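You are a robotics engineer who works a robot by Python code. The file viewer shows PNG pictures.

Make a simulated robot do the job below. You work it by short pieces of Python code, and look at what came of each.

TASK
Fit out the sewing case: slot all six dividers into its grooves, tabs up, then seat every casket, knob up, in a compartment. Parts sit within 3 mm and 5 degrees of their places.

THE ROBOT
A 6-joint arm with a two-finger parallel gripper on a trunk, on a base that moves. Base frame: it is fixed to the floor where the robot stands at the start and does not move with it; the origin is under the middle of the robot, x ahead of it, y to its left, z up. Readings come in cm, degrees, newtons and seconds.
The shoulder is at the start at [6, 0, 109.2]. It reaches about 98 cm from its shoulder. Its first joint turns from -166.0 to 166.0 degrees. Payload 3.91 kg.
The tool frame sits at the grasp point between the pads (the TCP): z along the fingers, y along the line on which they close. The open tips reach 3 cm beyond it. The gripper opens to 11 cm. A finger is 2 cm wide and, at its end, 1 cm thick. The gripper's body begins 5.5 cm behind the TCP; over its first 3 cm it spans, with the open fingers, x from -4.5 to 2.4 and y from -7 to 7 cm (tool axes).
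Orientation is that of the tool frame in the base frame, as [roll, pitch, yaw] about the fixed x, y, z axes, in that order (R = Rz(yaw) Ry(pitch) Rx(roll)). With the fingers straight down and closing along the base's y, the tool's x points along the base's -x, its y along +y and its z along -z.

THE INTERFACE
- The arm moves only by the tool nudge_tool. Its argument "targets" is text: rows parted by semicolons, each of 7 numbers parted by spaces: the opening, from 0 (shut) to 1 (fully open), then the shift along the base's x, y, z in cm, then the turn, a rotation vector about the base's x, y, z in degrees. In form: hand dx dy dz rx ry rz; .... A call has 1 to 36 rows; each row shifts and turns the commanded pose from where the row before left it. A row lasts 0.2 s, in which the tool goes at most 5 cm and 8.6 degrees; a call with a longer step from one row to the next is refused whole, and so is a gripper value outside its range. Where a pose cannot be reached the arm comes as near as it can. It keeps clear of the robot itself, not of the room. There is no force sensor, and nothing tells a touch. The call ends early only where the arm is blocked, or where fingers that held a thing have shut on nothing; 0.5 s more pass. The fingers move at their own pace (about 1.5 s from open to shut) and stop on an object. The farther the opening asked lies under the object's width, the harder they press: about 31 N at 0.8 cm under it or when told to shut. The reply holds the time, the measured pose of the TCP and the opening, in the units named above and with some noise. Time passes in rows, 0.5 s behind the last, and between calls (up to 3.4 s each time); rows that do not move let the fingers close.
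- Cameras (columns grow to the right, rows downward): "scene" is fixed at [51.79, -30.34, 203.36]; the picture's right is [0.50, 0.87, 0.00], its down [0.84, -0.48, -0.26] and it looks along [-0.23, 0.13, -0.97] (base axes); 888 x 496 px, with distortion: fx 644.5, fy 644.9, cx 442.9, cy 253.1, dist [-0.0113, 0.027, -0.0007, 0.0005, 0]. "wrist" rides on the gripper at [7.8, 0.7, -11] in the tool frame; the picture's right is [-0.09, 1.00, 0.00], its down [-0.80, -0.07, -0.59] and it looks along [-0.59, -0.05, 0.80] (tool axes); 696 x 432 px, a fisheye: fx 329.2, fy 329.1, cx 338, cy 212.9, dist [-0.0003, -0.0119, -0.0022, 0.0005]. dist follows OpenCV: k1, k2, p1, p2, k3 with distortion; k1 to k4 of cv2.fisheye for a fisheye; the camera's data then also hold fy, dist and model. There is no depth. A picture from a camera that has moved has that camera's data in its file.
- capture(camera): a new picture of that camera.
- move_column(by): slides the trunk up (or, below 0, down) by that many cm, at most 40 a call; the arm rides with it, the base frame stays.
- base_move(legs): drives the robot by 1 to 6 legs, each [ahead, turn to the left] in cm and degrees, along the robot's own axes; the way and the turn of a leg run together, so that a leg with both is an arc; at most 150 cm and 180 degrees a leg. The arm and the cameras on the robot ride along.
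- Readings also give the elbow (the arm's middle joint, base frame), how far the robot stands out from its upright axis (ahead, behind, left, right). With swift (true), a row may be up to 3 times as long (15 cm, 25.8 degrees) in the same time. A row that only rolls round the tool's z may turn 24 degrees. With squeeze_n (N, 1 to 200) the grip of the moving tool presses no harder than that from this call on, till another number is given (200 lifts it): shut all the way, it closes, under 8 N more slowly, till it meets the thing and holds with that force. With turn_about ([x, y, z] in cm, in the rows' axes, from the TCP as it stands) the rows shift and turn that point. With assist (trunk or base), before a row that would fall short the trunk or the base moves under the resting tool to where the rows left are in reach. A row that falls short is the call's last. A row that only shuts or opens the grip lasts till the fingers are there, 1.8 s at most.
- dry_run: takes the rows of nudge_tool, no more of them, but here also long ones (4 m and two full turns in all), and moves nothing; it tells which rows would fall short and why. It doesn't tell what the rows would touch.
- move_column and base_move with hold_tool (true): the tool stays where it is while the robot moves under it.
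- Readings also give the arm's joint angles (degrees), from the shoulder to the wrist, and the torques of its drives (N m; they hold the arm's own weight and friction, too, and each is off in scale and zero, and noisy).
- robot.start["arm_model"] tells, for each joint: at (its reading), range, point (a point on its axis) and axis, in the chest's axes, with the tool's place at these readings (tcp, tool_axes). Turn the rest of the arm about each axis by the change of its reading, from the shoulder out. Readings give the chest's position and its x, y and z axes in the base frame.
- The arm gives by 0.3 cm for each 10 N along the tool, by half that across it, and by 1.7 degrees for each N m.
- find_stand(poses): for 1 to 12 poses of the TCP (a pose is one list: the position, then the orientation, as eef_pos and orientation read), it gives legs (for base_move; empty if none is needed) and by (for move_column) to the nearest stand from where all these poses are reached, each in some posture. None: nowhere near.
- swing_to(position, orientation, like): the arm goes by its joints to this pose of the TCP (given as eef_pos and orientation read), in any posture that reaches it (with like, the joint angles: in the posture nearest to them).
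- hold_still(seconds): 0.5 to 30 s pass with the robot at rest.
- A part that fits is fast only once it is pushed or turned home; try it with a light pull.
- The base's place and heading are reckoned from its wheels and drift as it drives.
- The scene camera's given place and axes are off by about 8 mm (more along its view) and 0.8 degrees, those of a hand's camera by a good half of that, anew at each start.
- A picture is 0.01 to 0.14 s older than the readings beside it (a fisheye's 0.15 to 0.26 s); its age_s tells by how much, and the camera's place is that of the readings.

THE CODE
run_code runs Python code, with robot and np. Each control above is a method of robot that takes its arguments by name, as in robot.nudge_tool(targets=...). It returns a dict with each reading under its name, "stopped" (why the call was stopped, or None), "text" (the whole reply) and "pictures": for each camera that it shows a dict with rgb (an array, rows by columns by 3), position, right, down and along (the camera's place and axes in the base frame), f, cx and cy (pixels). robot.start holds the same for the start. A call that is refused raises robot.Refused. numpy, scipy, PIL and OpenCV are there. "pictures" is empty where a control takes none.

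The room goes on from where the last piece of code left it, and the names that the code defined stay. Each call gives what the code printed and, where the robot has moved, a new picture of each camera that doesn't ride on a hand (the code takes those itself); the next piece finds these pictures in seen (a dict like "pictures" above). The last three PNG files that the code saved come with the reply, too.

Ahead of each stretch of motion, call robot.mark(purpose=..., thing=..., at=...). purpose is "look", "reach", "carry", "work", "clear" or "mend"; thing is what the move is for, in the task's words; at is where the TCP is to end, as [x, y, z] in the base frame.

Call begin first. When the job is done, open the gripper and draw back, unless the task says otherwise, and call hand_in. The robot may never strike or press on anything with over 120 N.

Request:
begin()

```text
The code runs in /workdir/runs/start0.
time: 0.0
eef_pos: [22.99, -40.49, 120.01]
orientation: [-180.0, 0.1, -180.0]
width: 11.02
joint angles: [67.2, 5.5, 0.0, 102.9, 0.0, 71.5, -67.2]
joint torques: [-0.16, -11.22, -0.92, -8.07, -0.11, -0.04, -0.13]
elbow: [8.99, -6.95, 148.79]
trunk travel left (down, up): [-51.7, 9.3]
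robot x, y, heading: [-0.48, 0.16, -0.0]
stands out: [28.1, 26.0, 26.3, 47.5]
chest position: [0.13, -0.03, 109.18]
chest axes: [[1.0, 0.0001, 0.0], [-0.0001, 1.0, 0.0], [0.0, 0.0, 1.0]]
at 0 s; pictures: scene
```

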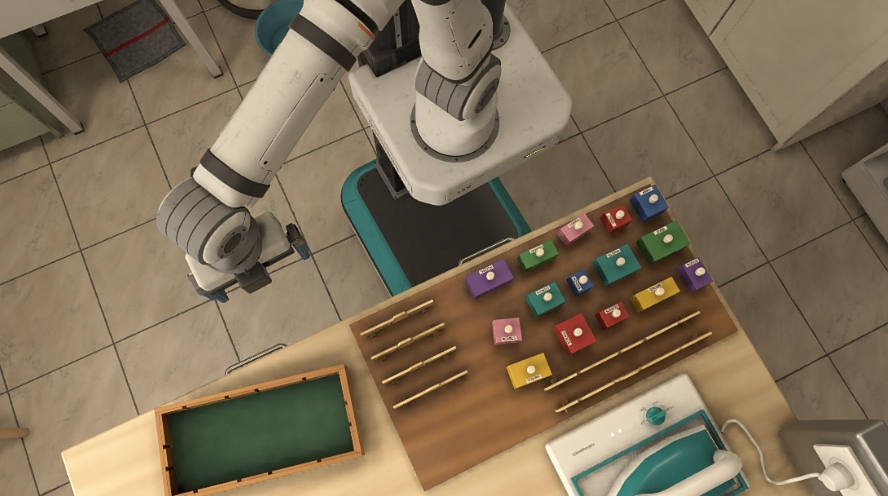

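```python
import pprint, cv2
from PIL import Image
s=robot.start
for k,v in s.items():
    if k!='pictures': print(k, v)
for c,p in s['pictures'].items():
    print(c,{k:(v if k!='rgb' else v.shape) for k,v in p.items()})
r=robot.capture(camera='wrist')
p=r['pictures']['wrist']; print({k:(v if k!='rgb' else v.shape) for k,v in p.items()})
W0=p
Image.fromarray(p['rgb']).resize((1392,864),Image.BICUBIC).save('w.png')
im=s['pictures']['scene']['rgb']
Image.fromarray(im[160:440,440:760]).resize((1280,1120),Image.BICUBIC).save('a.png')
Image.fromarray(im[280:496,140:490]).resize((1400,864),Image.BICUBIC).save('b.png')
```

```text
stopped None
text time: 0.0
eef_pos: [22.99, -40.49, 120.01]
orientation: [-180.0, 0.1, -180.0]
width: 11.02
joint angles: [67.2, 5.5, 0.0, 102.9, 0.0, 71.5, -67.2]
joint torques: [-0.16, -11.22, -0.92, -8.07, -0.11, -0.04, -0.13]
elbow: [8.99, -6.95, 148.79]
trunk travel left (down, up): [-51.7, 9.3]
robot x, y, heading: [-0.48, 0.16, -0.0]
stands out: [28.1, 26.0, 26.3, 47.5]
chest position: [0.13, -0.03, 109.18]
chest axes: [[1.0, 0.0001, 0.0], [-0.0001, 1.0, 0.0], [0.0, 0.0, 1.0]]
time 0.0
eef_pos [22.99, -40.49, 120.01]
orientation [-180.0, 0.1, -180.0]
width 11.02
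joint angles [67.2, 5.5, 0.0, 102.9, 0.0, 71.5, -67.2]
joint torques [-0.16, -11.22, -0.92, -8.07, -0.11, -0.04, -0.13]
elbow [8.99, -6.95, 148.79]
trunk travel left (down, up) [-51.7, 9.3]
robot x, y, heading [-0.48, 0.16, -0.0]
stands out [28.1, 26.0, 26.3, 47.5]
chest position [0.13, -0.03, 109.18]
chest axes [[1.0, 0.0001, 0.0], [-0.0001, 1.0, 0.0], [0.0, 0.0, 1.0]]
arm_model {'at': [67.19, 5.53, 0.0, 102.93, 0.0, 71.54, -67.19], 'range': [[-164.0, 164.0], [-84.0, 118.0], [0.0, 0.0], [2.0, 147.0], [-164.0, 164.0], [-115.0, 115.0], [-172.0, 172.0]], 'point': [[6.0, 0.0, -15.98], [6.0, 0.0, 0.02], [6.45, -1.06, 11.96], [8.95, -7.02, 39.47], [13.77, -18.47, 39.3], [23.03, -40.47, 31.34], [23.02, -40.47, 24.34]], 'axis': [[0.0, 0.0, -1.0], [0.9218, 0.3878, 0.0], [0.0, 0.0, 0.0], [0.9218, 0.3878, 0.0], [0.3678, -0.8744, -0.3165], [0.9218, 0.3878, -0.0001], [0.0, -0.0001, -1.0]], 'slides': [False, False, False, False, False, False, False], 'tcp': [23.02, -40.47, 10.84], 'tool_axes': [[-1.0, -0.0001, 0.0], [-0.0001, 1.0, -0.0001], [0.0, -0.0001, -1.0]]}
scene {'position': array([ 51.79, -30.34, 203.36]), 'right': array([0.499 , 0.8666, 0.    ]), 'down': array([ 0.8368, -0.4818, -0.2602]), 'along': array([-0.2254,  0.1298, -0.9656]), 'f': 644.5, 'cx': 442.9, 'cy': 253.1, 'fy': 644.9, 'dist': array([-0.0113,  0.027 , -0.0007,  0.0005,  0.    ]), 'model': 'radial', 'age_s': 0.028, 'rgb': (496, 888, 3)}
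wrist {'position': array([ 15.28, -39.77, 130.93]), 'right': array([ 8.840e-02,  9.961e-01, -4.000e-04]), 'down': array([ 0.8014, -0.0709,  0.5939]), 'along': array([ 0.5915, -0.0528, -0.8046]), 'f': 329.2, 'cx': 338.0, 'cy': 212.9, 'fy': 329.1, 'dist': array([-0.0003, -0.0119, -0.0022,  0.0005]), 'model': 'fisheye', 'age_s': 0.19, 'rgb': (432, 696, 3)}
{'position': array([ 15.28, -39.77, 130.93]), 'right': array([ 8.840e-02,  9.961e-01, -4.000e-04]), 'down': array([ 0.8014, -0.0709,  0.5939]), 'along': array([ 0.5915, -0.0528, -0.8046]), 'f': 329.2, 'cx': 338.0, 'cy': 212.9, 'fy': 329.1, 'dist': array([-0.0003, -0.0119, -0.0022,  0.0005]), 'model': 'fisheye', 'age_s': 0.19, 'rgb': (432, 696, 3)}
at 0 s; pictures: w.png, a.png, b.png
```

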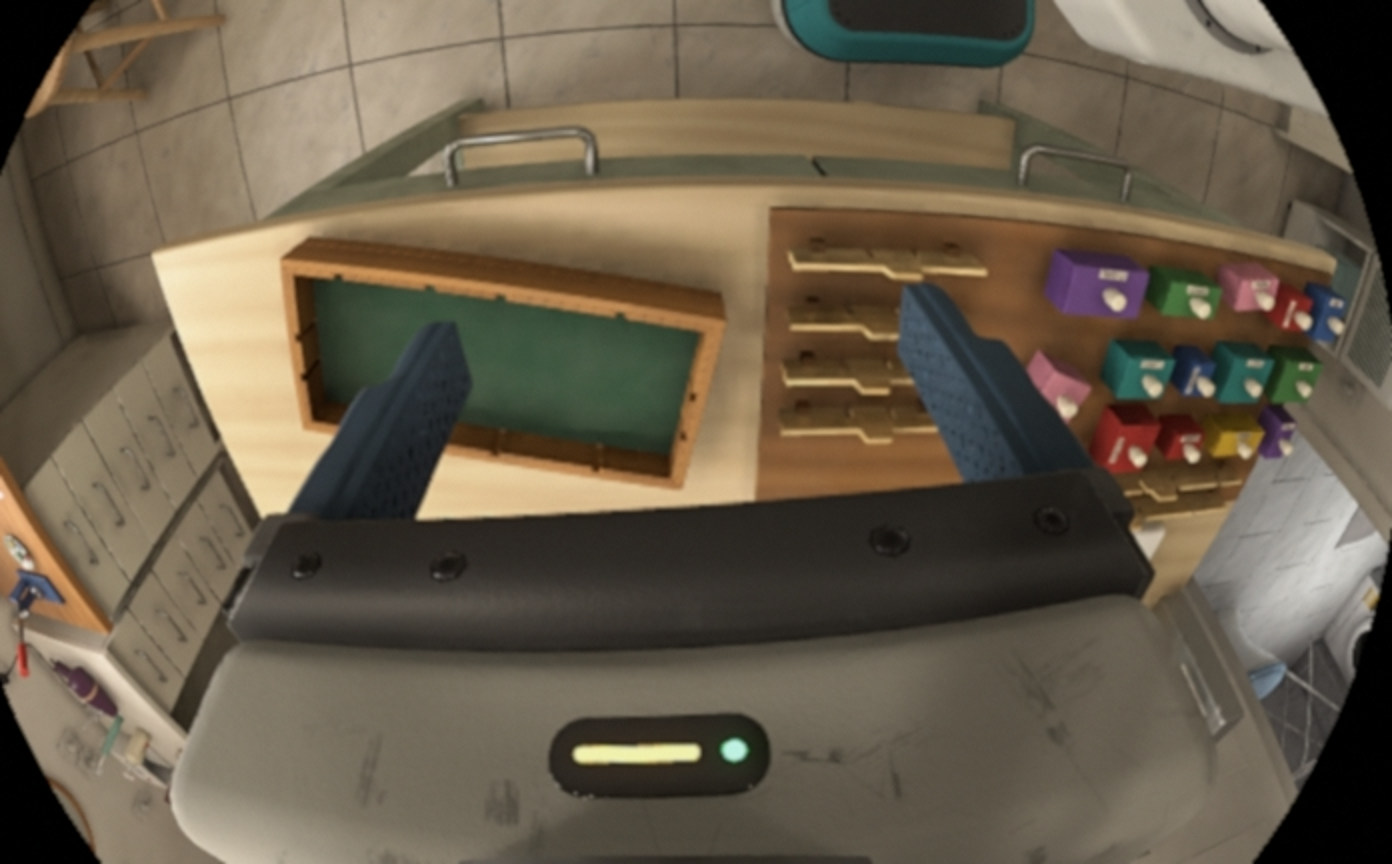

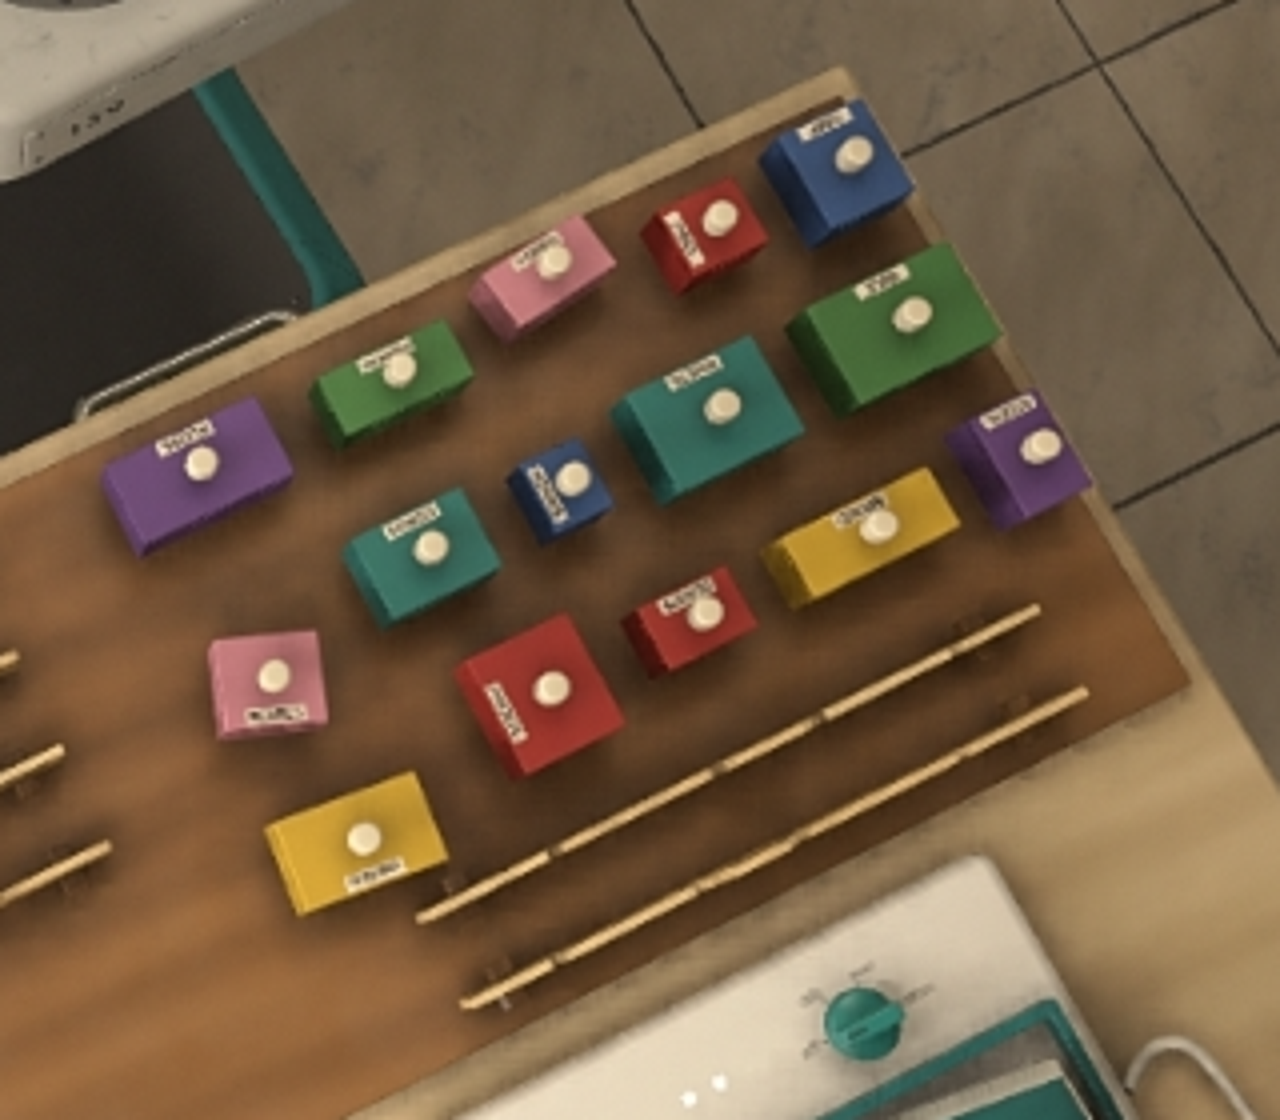

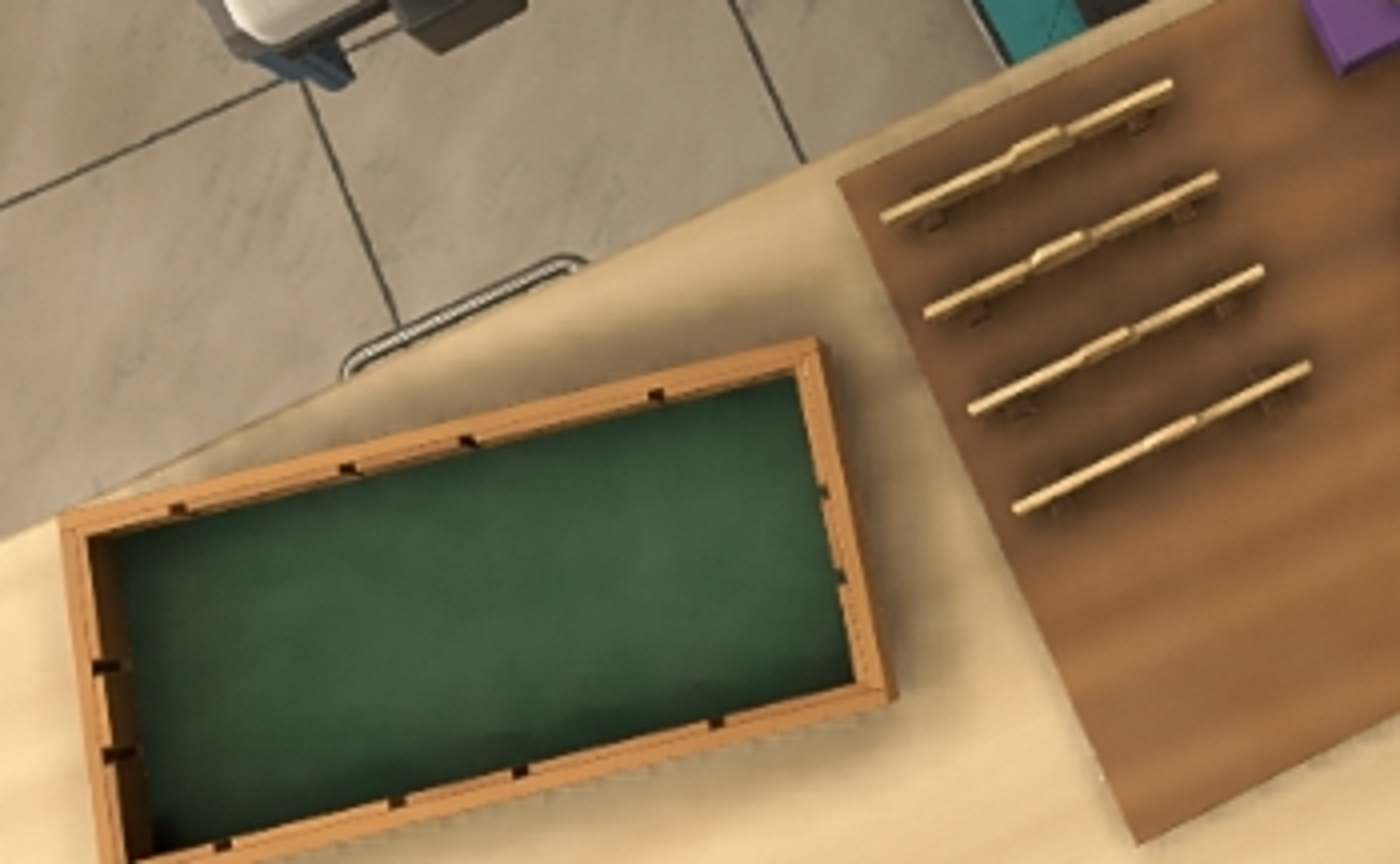

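```python
import time
from scipy.spatial.transform import Rotation as Rot
from scipy.optimize import least_squares
from scipy import ndimage as ndi
def grab(cam,n=6):
    ims=[];P=[];rs=[]
    for i in range(n):
        r=robot.capture(camera=cam); p=r['pictures'][cam]; ims.append(p['rgb'].astype(np.float32)); P.append(p); rs.append(r)
    q=dict(P[-1]); q['img']=np.mean(ims,0); q['rgb']=np.clip(q['img']+.5,0,255).astype(np.uint8)
    for k in ['position','right','down','along']: q[k]=np.mean([p[k] for p in P],0)
    q['sd']=np.std(ims,0).mean()
    q['rs']=[{k:v for k,v in r.items() if k!='pictures'} for r in rs]
    q['allpos']=np.array([p['position'] for p in P])
    return q
t=time.time()
S0=grab('scene',12); W0=grab('wrist',12)
print(time.time()-t,S0['sd'],W0['sd']); print(W0['allpos']); print(W0['rs'][-1])
def crop(p,x0,y0,x1,y1,s,name,grid=0,gain=1.0,gamma=1.0):
    im=p['img'] if isinstance(p,dict) else p
    c=np.clip(255*(np.clip(im[y0:y1,x0:x1]*gain,0,255)/255)**gamma,0,255).astype(np.float32)
    c=np.clip(cv2.resize(c,None,fx=s,fy=s,interpolation=cv2.INTER_CUBIC),0,255).astype(np.uint8)
    if grid:
        for x in range(-(-x0//grid)*grid,x1,grid):
            X=int((x-x0+.5)*s); cv2.line(c,(X,0),(X,8),(255,255,0),1); cv2.putText(c,str(x),(X-12,20),0,.4,(255,255,0),1)
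        for y in range(-(-y0//grid)*grid,y1,grid):
            Y=int((y-y0+.5)*s); cv2.line(c,(0,Y),(8,Y),(255,255,0),1); cv2.putText(c,str(y),(10,Y+4),0,.4,(255,255,0),1)
    Image.fromarray(c).save(name); return c
crop(W0,370,90,530,250,7,'a.png',20); crop(W0,130,105,380,255,6,'b.png',20); crop(S0,145,355,375,496,6,'c.png',20);
```

```text
12.536915302276611 0.7168228 4.089055
[[ 15.28 -39.77 130.93]
 [ 15.28 -39.77 130.93]
 [ 15.28 -39.77 130.93]
 [ 15.28 -39.77 130.93]
 [ 15.28 -39.77 130.93]
 [ 15.28 -39.77 130.93]
 [ 15.28 -39.77 130.93]
 [ 15.28 -39.77 130.93]
 [ 15.28 -39.77 130.93]
 [ 15.28 -39.77 130.93]
 [ 15.28 -39.77 130.93]
 [ 15.28 -39.77 130.93]]
{'stopped': None, 'text': 'taken', 'taken': ''}
at 0 s; pictures: a.png, b.png, c.png
```

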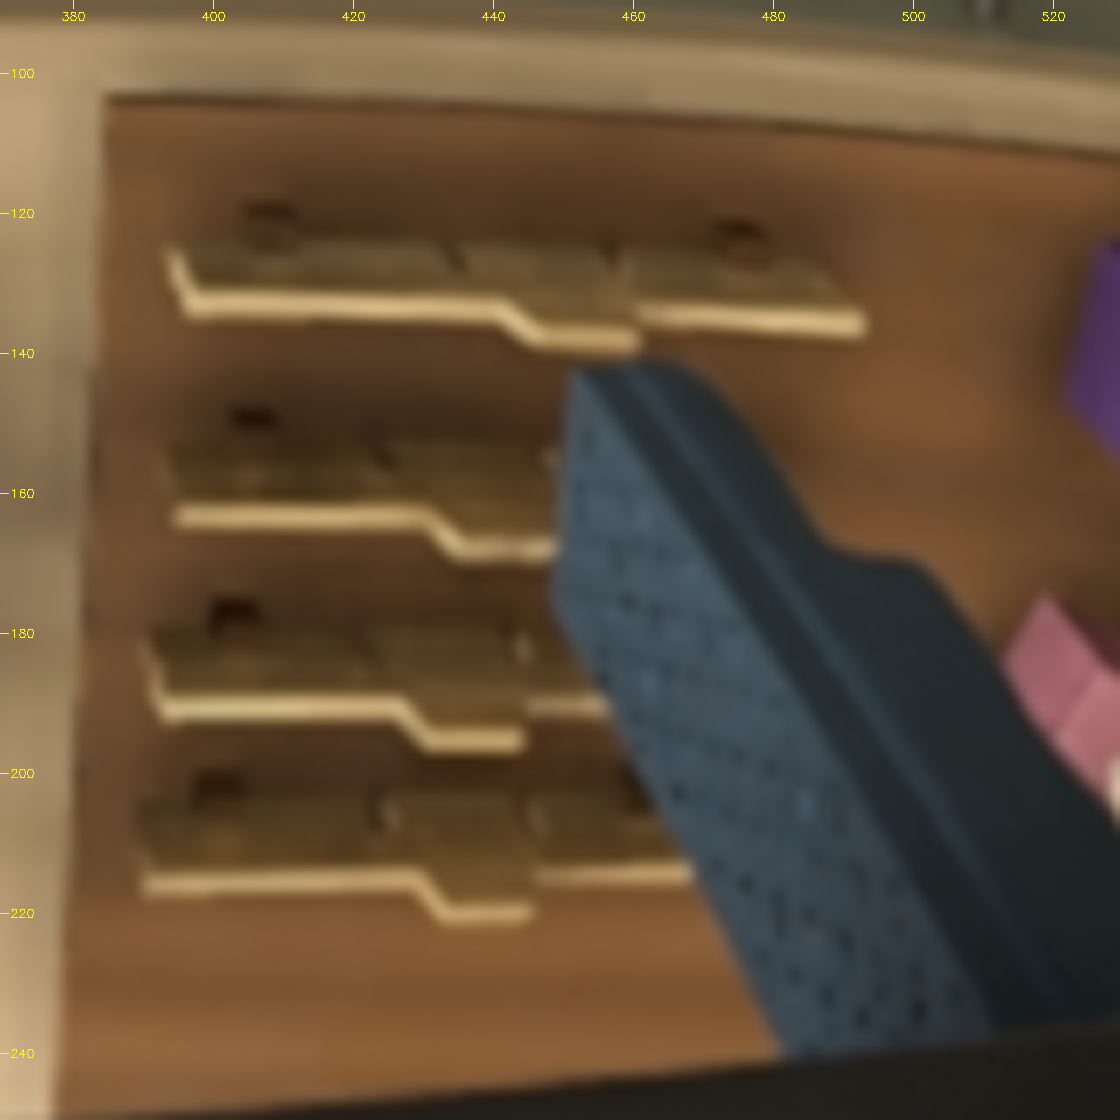

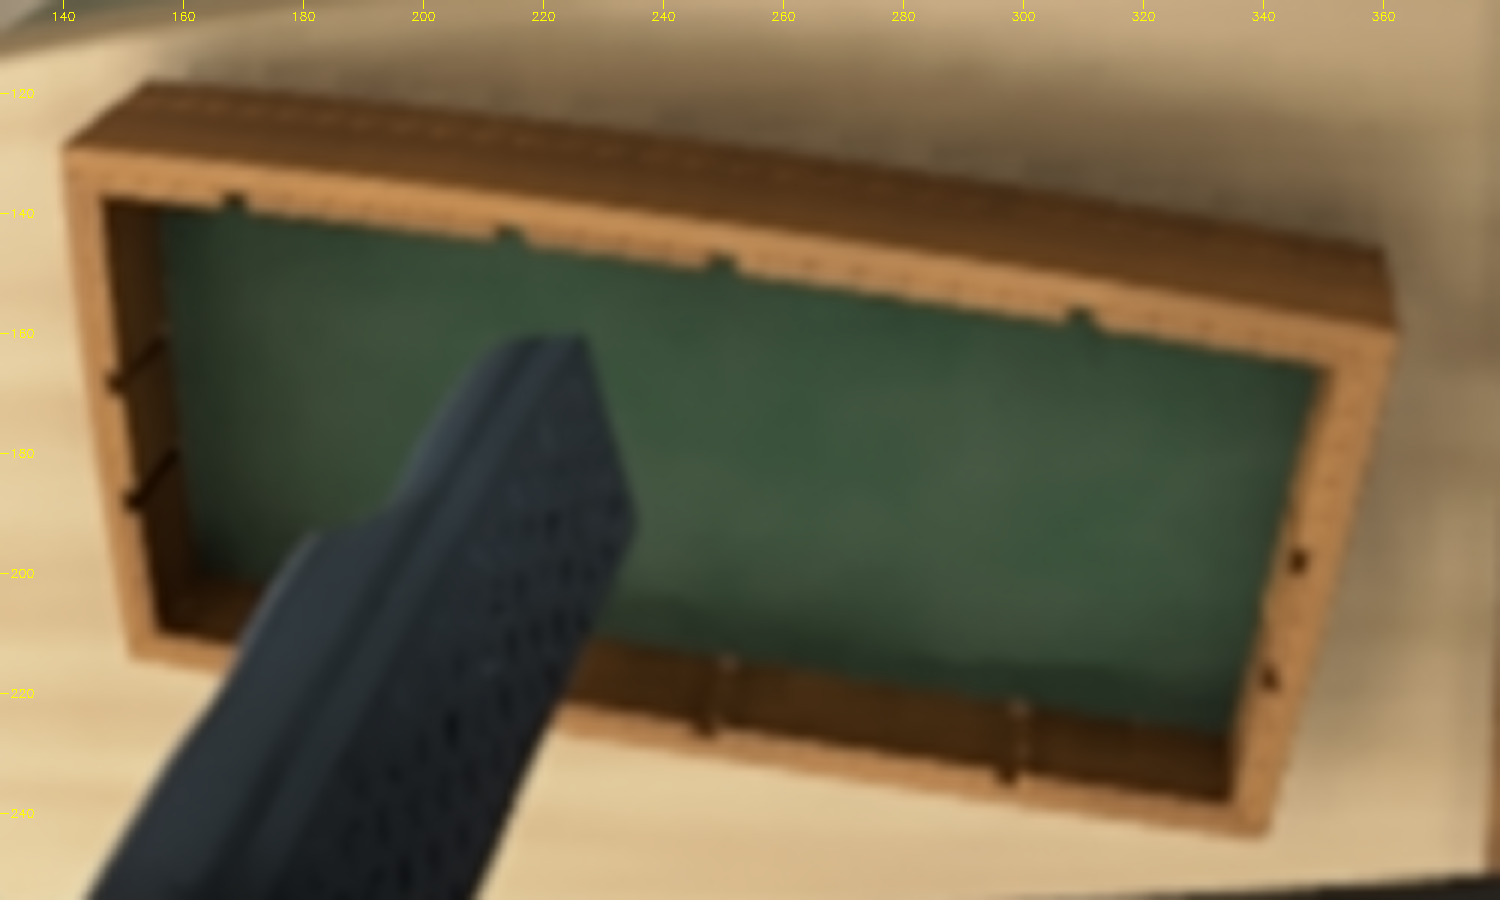

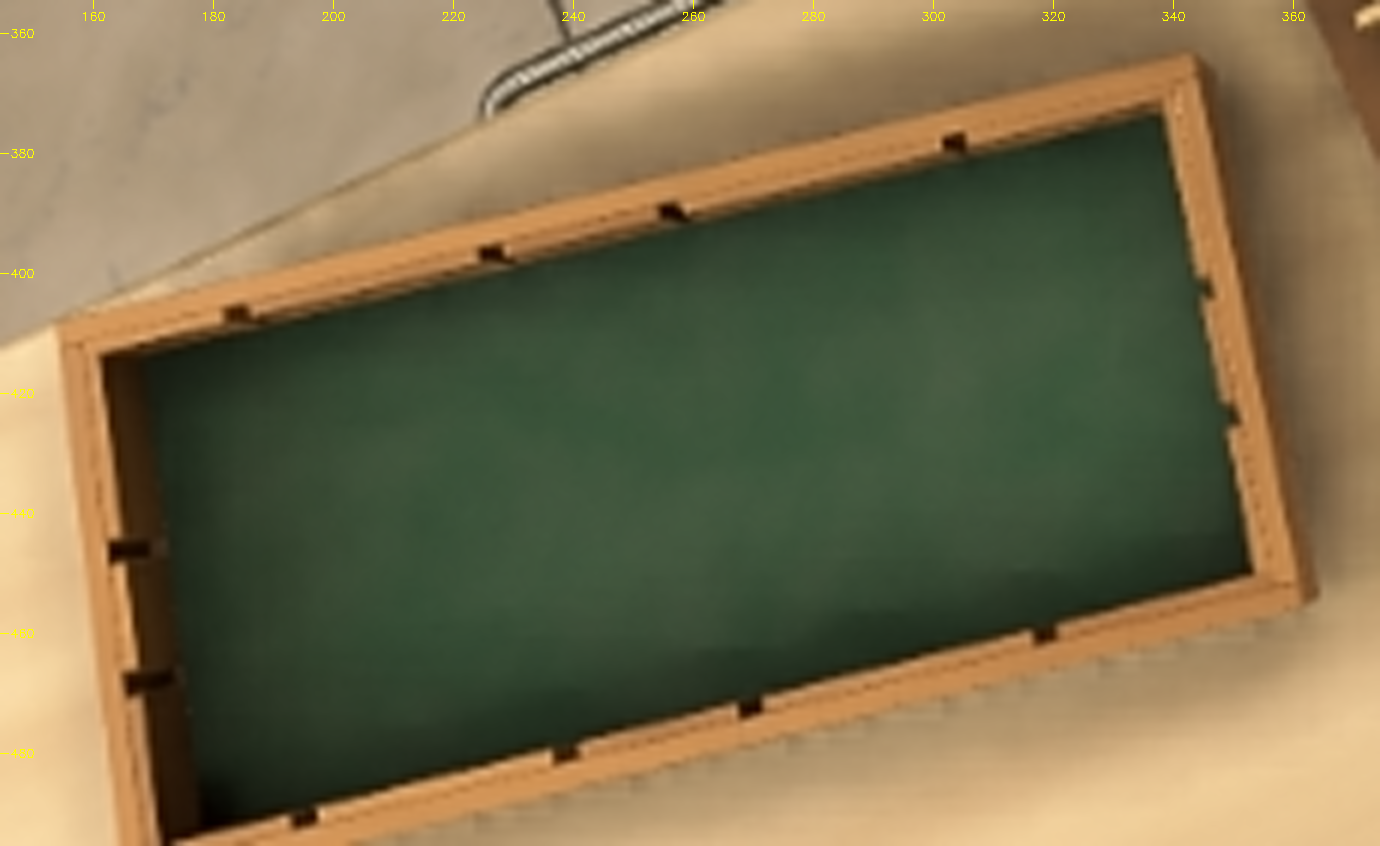

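```python
def orth(M):
    u,_,vt=np.linalg.svd(M); return u@vt
class Cam:
    def __init__(s,p,R=None,t=None):
        s.R=orth(np.array([p['right'],p['down'],p['along']]).T) if R is None else R
        s.t=np.array(p['position'],float) if t is None else t
        s.fx,s.fy,s.cx,s.cy=p['f'],p['fy'],p['cx'],p['cy']; s.d=np.array(p['dist']); s.fish=p['model']=='fisheye'
    def projc(s,Q):
        if s.fish:
            r=np.hypot(Q[...,0],Q[...,1])+1e-12; th=np.arctan2(r,Q[...,2]); k=s.d; t2=th*th
            td=th*(1+t2*(k[0]+t2*(k[1]+t2*(k[2]+t2*k[3])))); x=Q[...,0]/r*td; y=Q[...,1]/r*td
        else:
            a=Q[...,0]/Q[...,2]; b=Q[...,1]/Q[...,2]; r2=a*a+b*b; k1,k2,p1,p2,k3=s.d
            f=1+r2*(k1+r2*(k2+r2*k3)); x=a*f+2*p1*a*b+p2*(r2+2*a*a); y=b*f+p1*(r2+2*b*b)+2*p2*a*b
        return np.stack([s.fx*x+s.cx,s.fy*y+s.cy],-1)
    def proj(s,P): return s.projc((np.asarray(P,float)-s.t)@s.R)
    def rayc(s,uv):
        uv=np.asarray(uv,float); x=(uv[...,0]-s.cx)/s.fx; y=(uv[...,1]-s.cy)/s.fy
        if s.fish:
            td=np.hypot(x,y)+1e-12; th=td.copy(); k=s.d
            for i in range(20):
                t2=th*th; th=td/(1+t2*(k[0]+t2*(k[1]+t2*(k[2]+t2*k[3]))))
            return np.stack([x/td*np.sin(th),y/td*np.sin(th),np.cos(th)],-1)
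        a,b=x.copy(),y.copy(); k1,k2,p1,p2,k3=s.d
        for i in range(20):
            r2=a*a+b*b; f=1+r2*(k1+r2*(k2+r2*k3)); a,b=(x-2*p1*a*b-p2*(r2+2*a*a))/f,(y-p1*(r2+2*b*b)-2*p2*a*b)/f
        v=np.stack([a,b,np.ones_like(a)],-1); return v/np.linalg.norm(v,axis=-1,keepdims=True)
    def ray(s,uv): return s.rayc(uv)@s.R.T
    def atz(s,uv,z):
        d=s.ray(uv); return s.t+d*((z-s.t[2])/d[...,2])[...,None]
def tri(obs):
    A=np.zeros((3,3));b=np.zeros(3)
    for c,uv in obs:
        d=c.ray(uv); M=np.eye(3)-np.outer(d,d); A+=M; b+=M@c.t
    X=np.linalg.solve(A,b); return X,[np.round(c.proj(X)-uv,1) for c,uv in obs]
np.set_printoptions(precision=3,suppress=True,linewidth=160)
cs=Cam(S0); cw=Cam(W0)
pairs={'c_near_right':((153.8,408.6),(140,128.6)),'c_near_left':((343.7,363.6),(362.4,159.2)),'c_far_left':((361.5,455),(340.5,244.3)),
'g1':((183.8,406.7),(168.5,138)),'g2':((226.3,396.7),(214.3,143.5)),'g3':((256,389.7),(249.5,148.3)),'g4':((303.5,378.2),(309.3,157.3)),
'board':((348.8,324.7),(384.5,103.5)),'table':((62,452),(76,128)),'d1a':((360.2,334.2),(396,132.7)),'d1b':((432.5,300.5),(493,136)),'knobpurple':((490,275.5),(557.5,149.5)),'knobblue':((653.3,198),(668,162))}
for k,(a,b) in pairs.items(): print(k,*tri([(cs,np.array(a)),(cw,np.array(b))]))
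```

```text
c_near_right [ 25.949 -69.716  92.673] [array([8.1, 0.8]), array([-8. , -1.6])]
c_near_left [ 34.487 -39.042  93.99 ] [array([ 3.1, -2.5]), array([-5. ,  1.3])]
c_far_left [ 48.995 -43.233  93.402] [array([ 4.5, -3. ]), array([-5.5,  1.1])]
g1 [ 28.127 -65.064  93.257] [array([ 7.6, -0.1]), array([-8.1, -1. ])]
g2 [ 30.015 -58.2    93.656] [array([ 6.6, -1.1]), array([-7.8, -0.2])]
g3 [ 31.339 -53.42   93.909] [array([ 5.8, -1.7]), array([-7.4,  0.4])]
g4 [ 33.441 -45.795  94.225] [array([ 4.4, -2.4]), array([-6.4,  1.1])]
board [ 28.379 -35.542  90.77 ] [array([ 2.1, -2.2]), array([-3.9,  1.4])]
table [ 23.906 -88.072  87.6  ] [array([8.6, 2.5]), array([-6.4, -2.4])]
d1a [ 31.367 -34.507  93.49 ] [array([ 2. , -2.1]), array([-3.7,  1.3])]
d1b [ 32.365 -21.068  93.278] [array([ 0.9, -1.8]), array([-2.2,  1.1])]
knobpurple [ 33.789 -10.486  94.544] [array([ 0.3, -1.2]), array([-1.2,  0.7])]
knobblue [36.1   22.49  93.778] [array([ 0. , -0.8]), array([-0.5,  0.4])]
at 0 s; pictures: none, as the robot has not moved
```

```python
def pert(p,x):
    c=Cam(p); c.R=Rot.from_rotvec(np.radians(x[3:6])).as_matrix()@c.R; c.t=c.t+x[:3]; return c
keys=list(pairs); X0=np.array([tri([(cs,np.array(pairs[k][0])),(cw,np.array(pairs[k][1]))])[0] for k in keys])
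def res(x):
    a=pert(S0,x[:6]); b=pert(W0,x[6:12]); X=x[12:].reshape(-1,3)
    r=[x[:3]/.8,x[3:6]/.8,x[6:9]/.4,x[9:12]/.45]
    r.append((a.proj(X)-[pairs[k][0] for k in keys]).ravel()/.5); r.append((b.proj(X)-[pairs[k][1] for k in keys]).ravel()/.5)
    r.append((X[:7,2]-X[:7,2].mean())/.02); r.append([(X[9,2]-X[10,2])/.03,(X[11,2]-X[12,2])/.03])
    return np.concatenate(r)
o=least_squares(res,np.r_[np.zeros(12),X0.ravel()],loss='soft_l1')
print(o.x[:12]); X=o.x[12:].reshape(-1,3)
a=pert(S0,o.x[:6]); b=pert(W0,o.x[6:12])
for k,P in zip(keys,X): print(k,P,a.proj(P)-pairs[k][0],b.proj(P)-pairs[k][1])
def Rof(o): return Rot.from_euler('xyz',o,degrees=True).as_matrix()
Rt=Rof(s['orientation']); tp=np.array(s['eef_pos'])
for x in(1,-1):
  for y in (-5.5,5.5):
    P=tp+Rt@[x,y,3]; print(x,y,cw.proj(P),b.proj(P),cs.proj(P),a.proj(P))
crop(S0,150,170,330,320,7,'a.png',20,gamma=.7); crop(W0,0,0,696,432,2,'b.png',50); crop(S0,0,0,888,496,2,'c.png',50);
```

```text
[ 0.218  0.159 -0.13   0.738 -0.542  0.498 -0.053 -0.039  0.032 -0.068  0.069 -0.164]
c_near_right [ 26.675 -69.496  91.552] [ 0.197 -0.413] [-0.389  0.391]
c_near_left [ 35.567 -38.439  91.553] [-0.291 -0.257] [0.11  0.328]
c_far_left [ 50.393 -42.7    91.555] [ 0.024 -0.024] [-0.032  0.018]
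g1 [ 28.92  -65.066  91.556] [0.084 0.157] [-0.03  -0.156]
g2 [ 30.892 -58.212  91.556] [-0.069  0.158] [ 0.109 -0.13 ]
g3 [ 32.294 -53.362  91.556] [-0.047  0.185] [ 0.093 -0.148]
g4 [ 34.535 -45.498  91.557] [0.148 0.306] [-0.022 -0.301]
board [ 29.263 -34.755  87.265] [-0.028  0.028] [ 0.029 -0.011]
table [ 24.682 -87.599  86.833] [-0.047 -0.027] [0.066 0.026]
d1a [ 32.359 -33.706  90.654] [-0.364  0.055] [0.253 0.072]
d1b [ 33.329 -19.643  90.657] [ 0.313 -0.217] [-0.371 -0.002]
knobpurple [34.689 -8.82  92.48 ] [ 0.111 -0.069] [-0.149 -0.03 ]
knobblue [36.787 24.66  92.479] [-0.059  0.053] [0.191 0.044]
1 -5.5 [224.813 163.467] [226.8  164.54] [235.137 290.151] [223.36  285.476]
1 5.5 [449.948 145.572] [451.211 146.405] [306.907 251.444] [296.212 247.494]
-1 -5.5 [234.682 196.891] [236.65  197.834] [241.39  302.641] [229.512 298.098]
-1 5.5 [446.687 181.113] [447.989 181.801] [313.428 263.545] [302.618 259.717]
at 0 s; pictures: a.png, b.png, c.png
```

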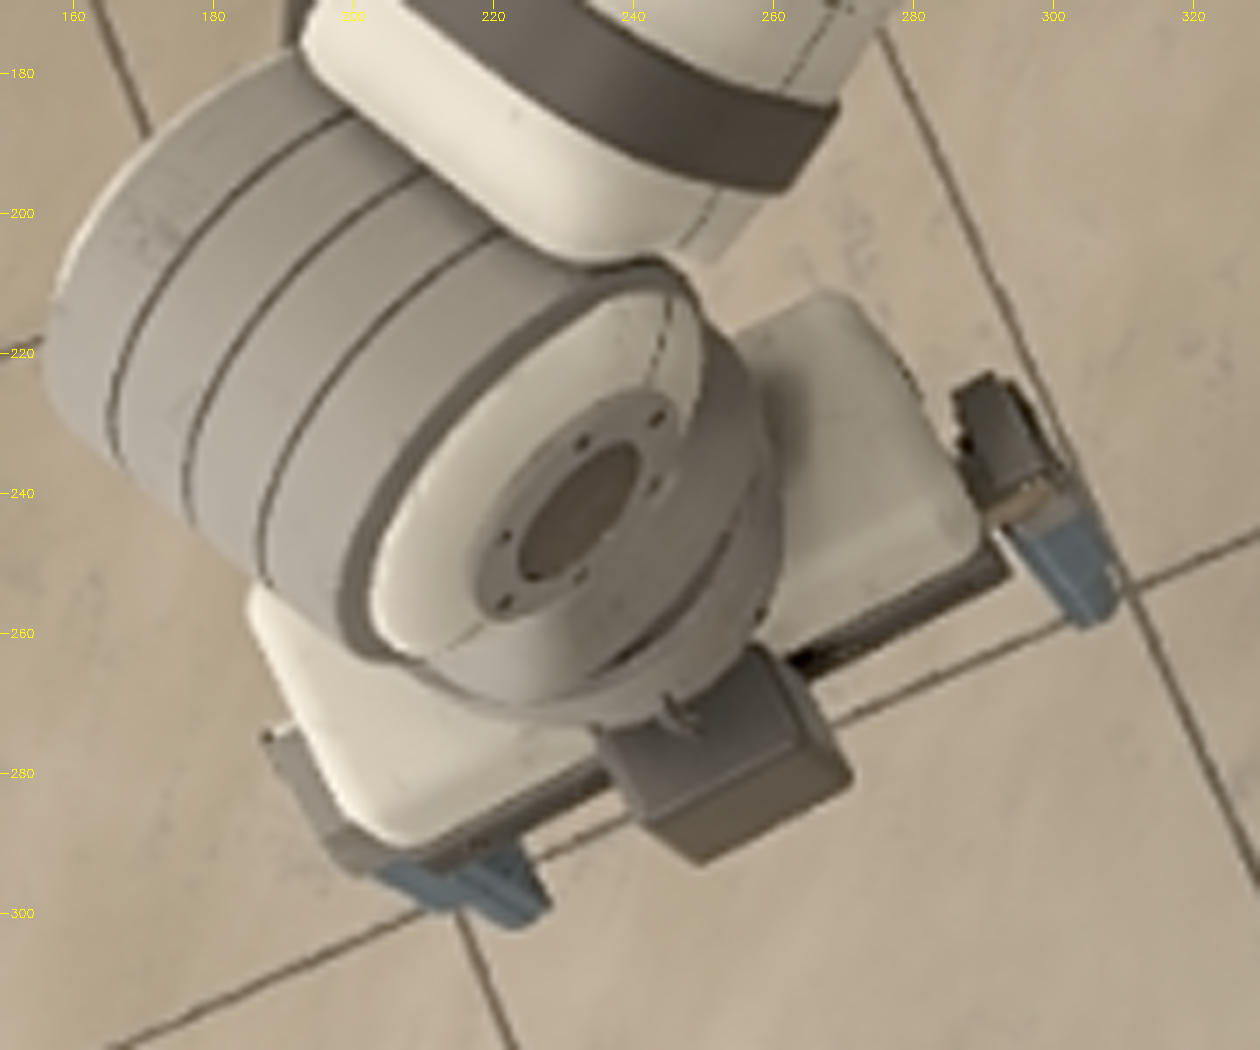

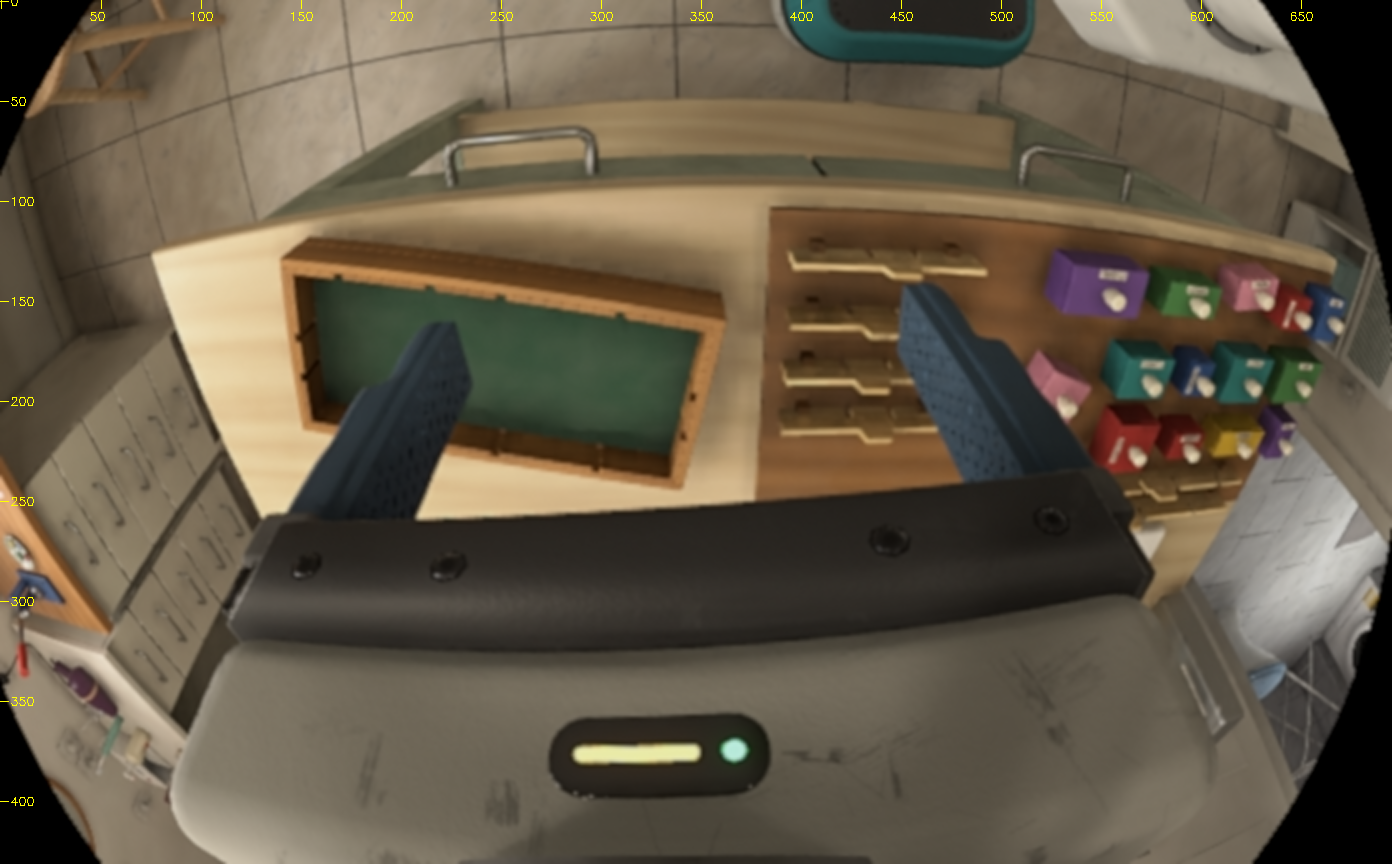

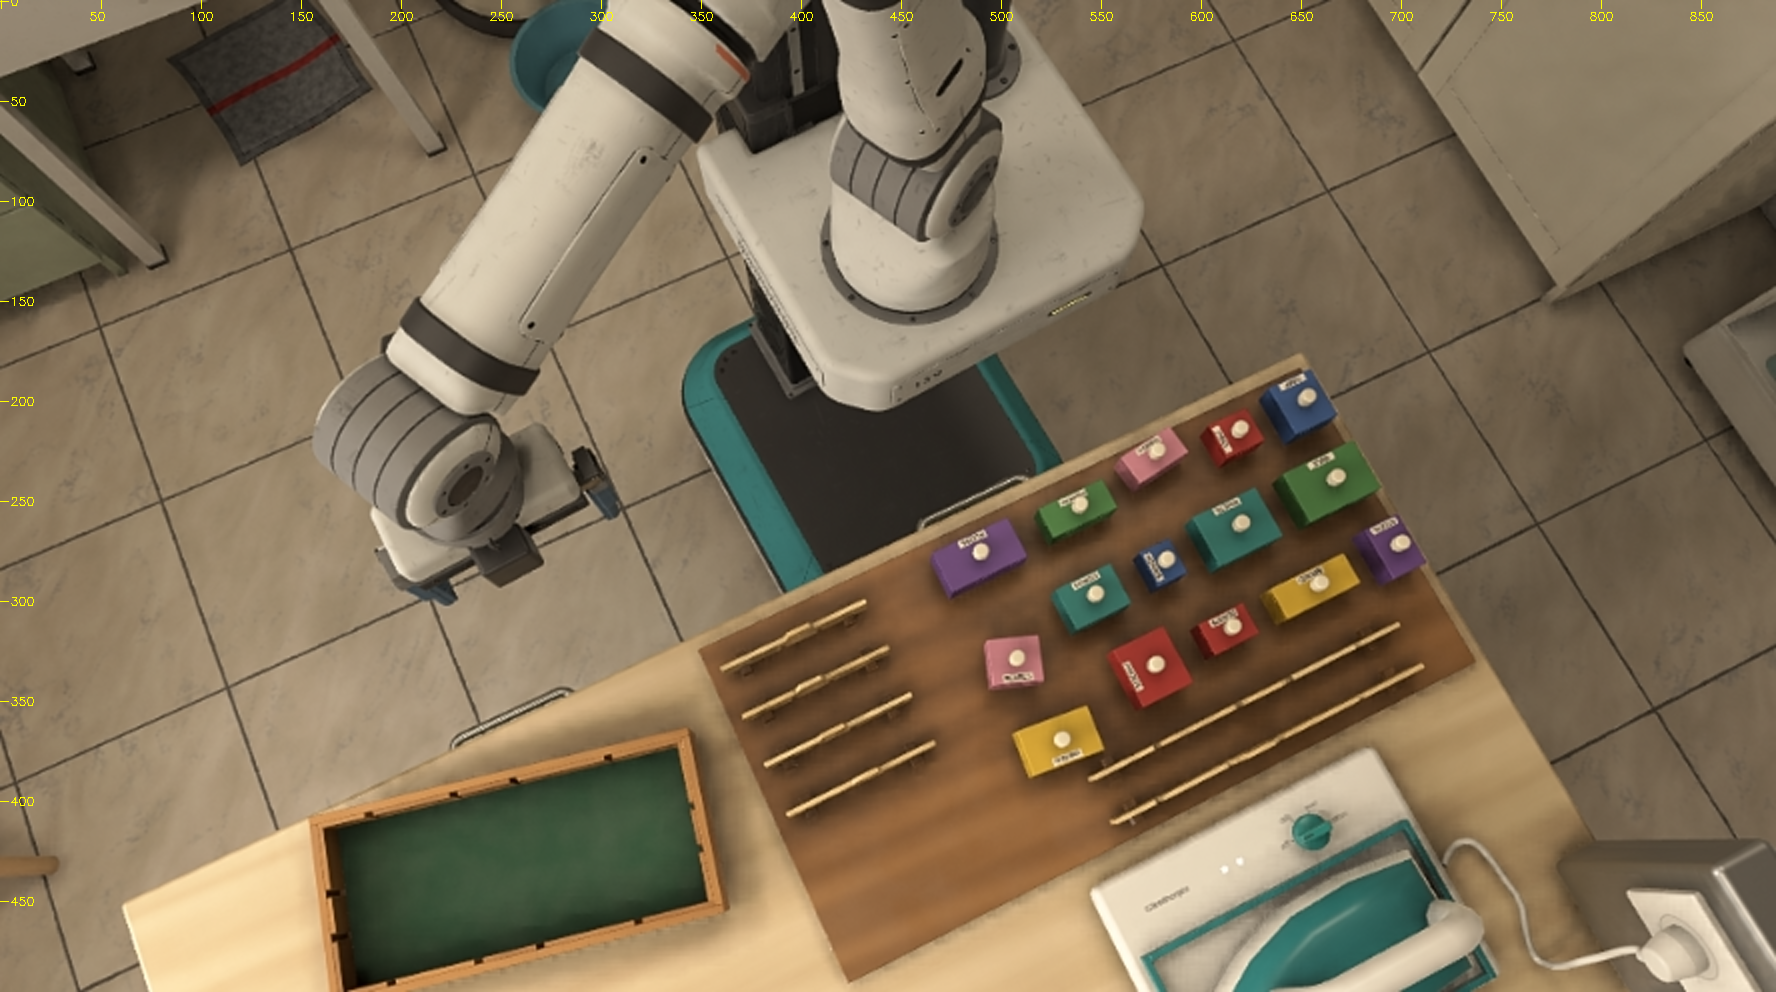

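```python
cs=a; cw=b
def ortho(p,cam,z,o,ang,urange,vrange,ppc,name=None,grid=0,gamma=1.0):
    # picture right = u (along +y turned by ang), picture down = v (along +x turned by ang)
    A=np.radians(ang); eu=np.array([-np.sin(A),np.cos(A),0]); ev=np.array([np.cos(A),np.sin(A),0])
    u=np.arange(urange[0],urange[1],1/ppc); v=np.arange(vrange[0],vrange[1],1/ppc); U,V=np.meshgrid(u,v)
    P=np.array([o[0],o[1],z])+U[...,None]*eu+V[...,None]*ev
    m=cam.proj(P).astype(np.float32)
    c=cv2.remap(p['img'],m[...,0],m[...,1],cv2.INTER_CUBIC)
    c8=(255*(np.clip(c,0,255)/255)**gamma).astype(np.uint8)
    if grid:
        for x in np.arange(np.ceil(urange[0]/grid)*grid,urange[1],grid):
            X=int(round((x-urange[0])*ppc)); cv2.line(c8,(X,0),(X,8),(255,255,0),1); cv2.putText(c8,'%g'%x,(X-10,20),0,.4,(255,255,0),1)
        for y in np.arange(np.ceil(vrange[0]/grid)*grid,vrange[1],grid):
            Y=int(round((y-vrange[0])*ppc)); cv2.line(c8,(0,Y),(8,Y),(255,255,0),1); cv2.putText(c8,'%g'%y,(10,Y+4),0,.4,(255,255,0),1)
    if name: Image.fromarray(c8).save(name)
    return c8
ortho(S0,cs,90.7,(0,0),0,(-80,35),(20,75),15,'a.png',5)
ortho(S0,cs,90.7,(0,0),0,(-16,30),(28,66),32,'b.png',2)
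def ori(psi): return Rot.from_matrix(Rpsi(psi)).as_euler('xyz',degrees=True).tolist()
R0=np.diag([-1.,1,-1])
def Rpsi(psi): return Rot.from_euler('z',psi,degrees=True).as_matrix()@R0
for P in [(31,-67.5,95),(35.3,-68.8,95),(39.3,-70,95),(39.3,-70,101)]:
    print(P,robot.find_stand(poses=[list(P)+ori(-16)])['text'])
print(robot.find_stand(poses=[[39.3,-70,101]+ori(-16),[39.3,-70,94]+ori(-16),[60,10,95]+ori(-94),[50,25,101]+ori(0)]))
print(robot.dry_run(targets='1 8 -27 -20 0 0 -16; 1 4.3 -1.3 0 0 0 0; 1 4 -1.2 0 0 0 0; 1 0 0 -5 0 0 0')['text'])
```

```text
(31, -67.5, 95) legs: [[0.0, -90.0], [15.0, 0.0], [0.0, 90.0]]
by: 0.0
(35.3, -68.8, 95) legs: [[0.0, -90.0], [15.0, 0.0], [0.0, 90.0]]
by: 0.0
(39.3, -70, 95) legs: [[0.0, -90.0], [22.5, 0.0], [0.0, 90.0]]
by: 0.0
(39.3, -70, 101) legs: [[0.0, -90.0], [22.5, 0.0], [0.0, 90.0]]
by: 0.0
{'stopped': None, 'text': 'legs: [[0.0, -90.0], [15.0, 0.0], [0.0, 90.0]]\nby: 0.0', 'legs': [[0.0, -90.0], [15.0, 0.0], [0.0, 90.0]], 'by': 0.0, 'pictures': {}}
would fall short: row 3, 4 (row 3: the arm is stretched; short by 1.4 cm and 0.0 degrees; the last pose is in reach with the trunk moved by 5.0 cm; with assist the robot looks for a place from which the rows are in reach)
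at 0 s; pictures: scene, a.png, b.png
```

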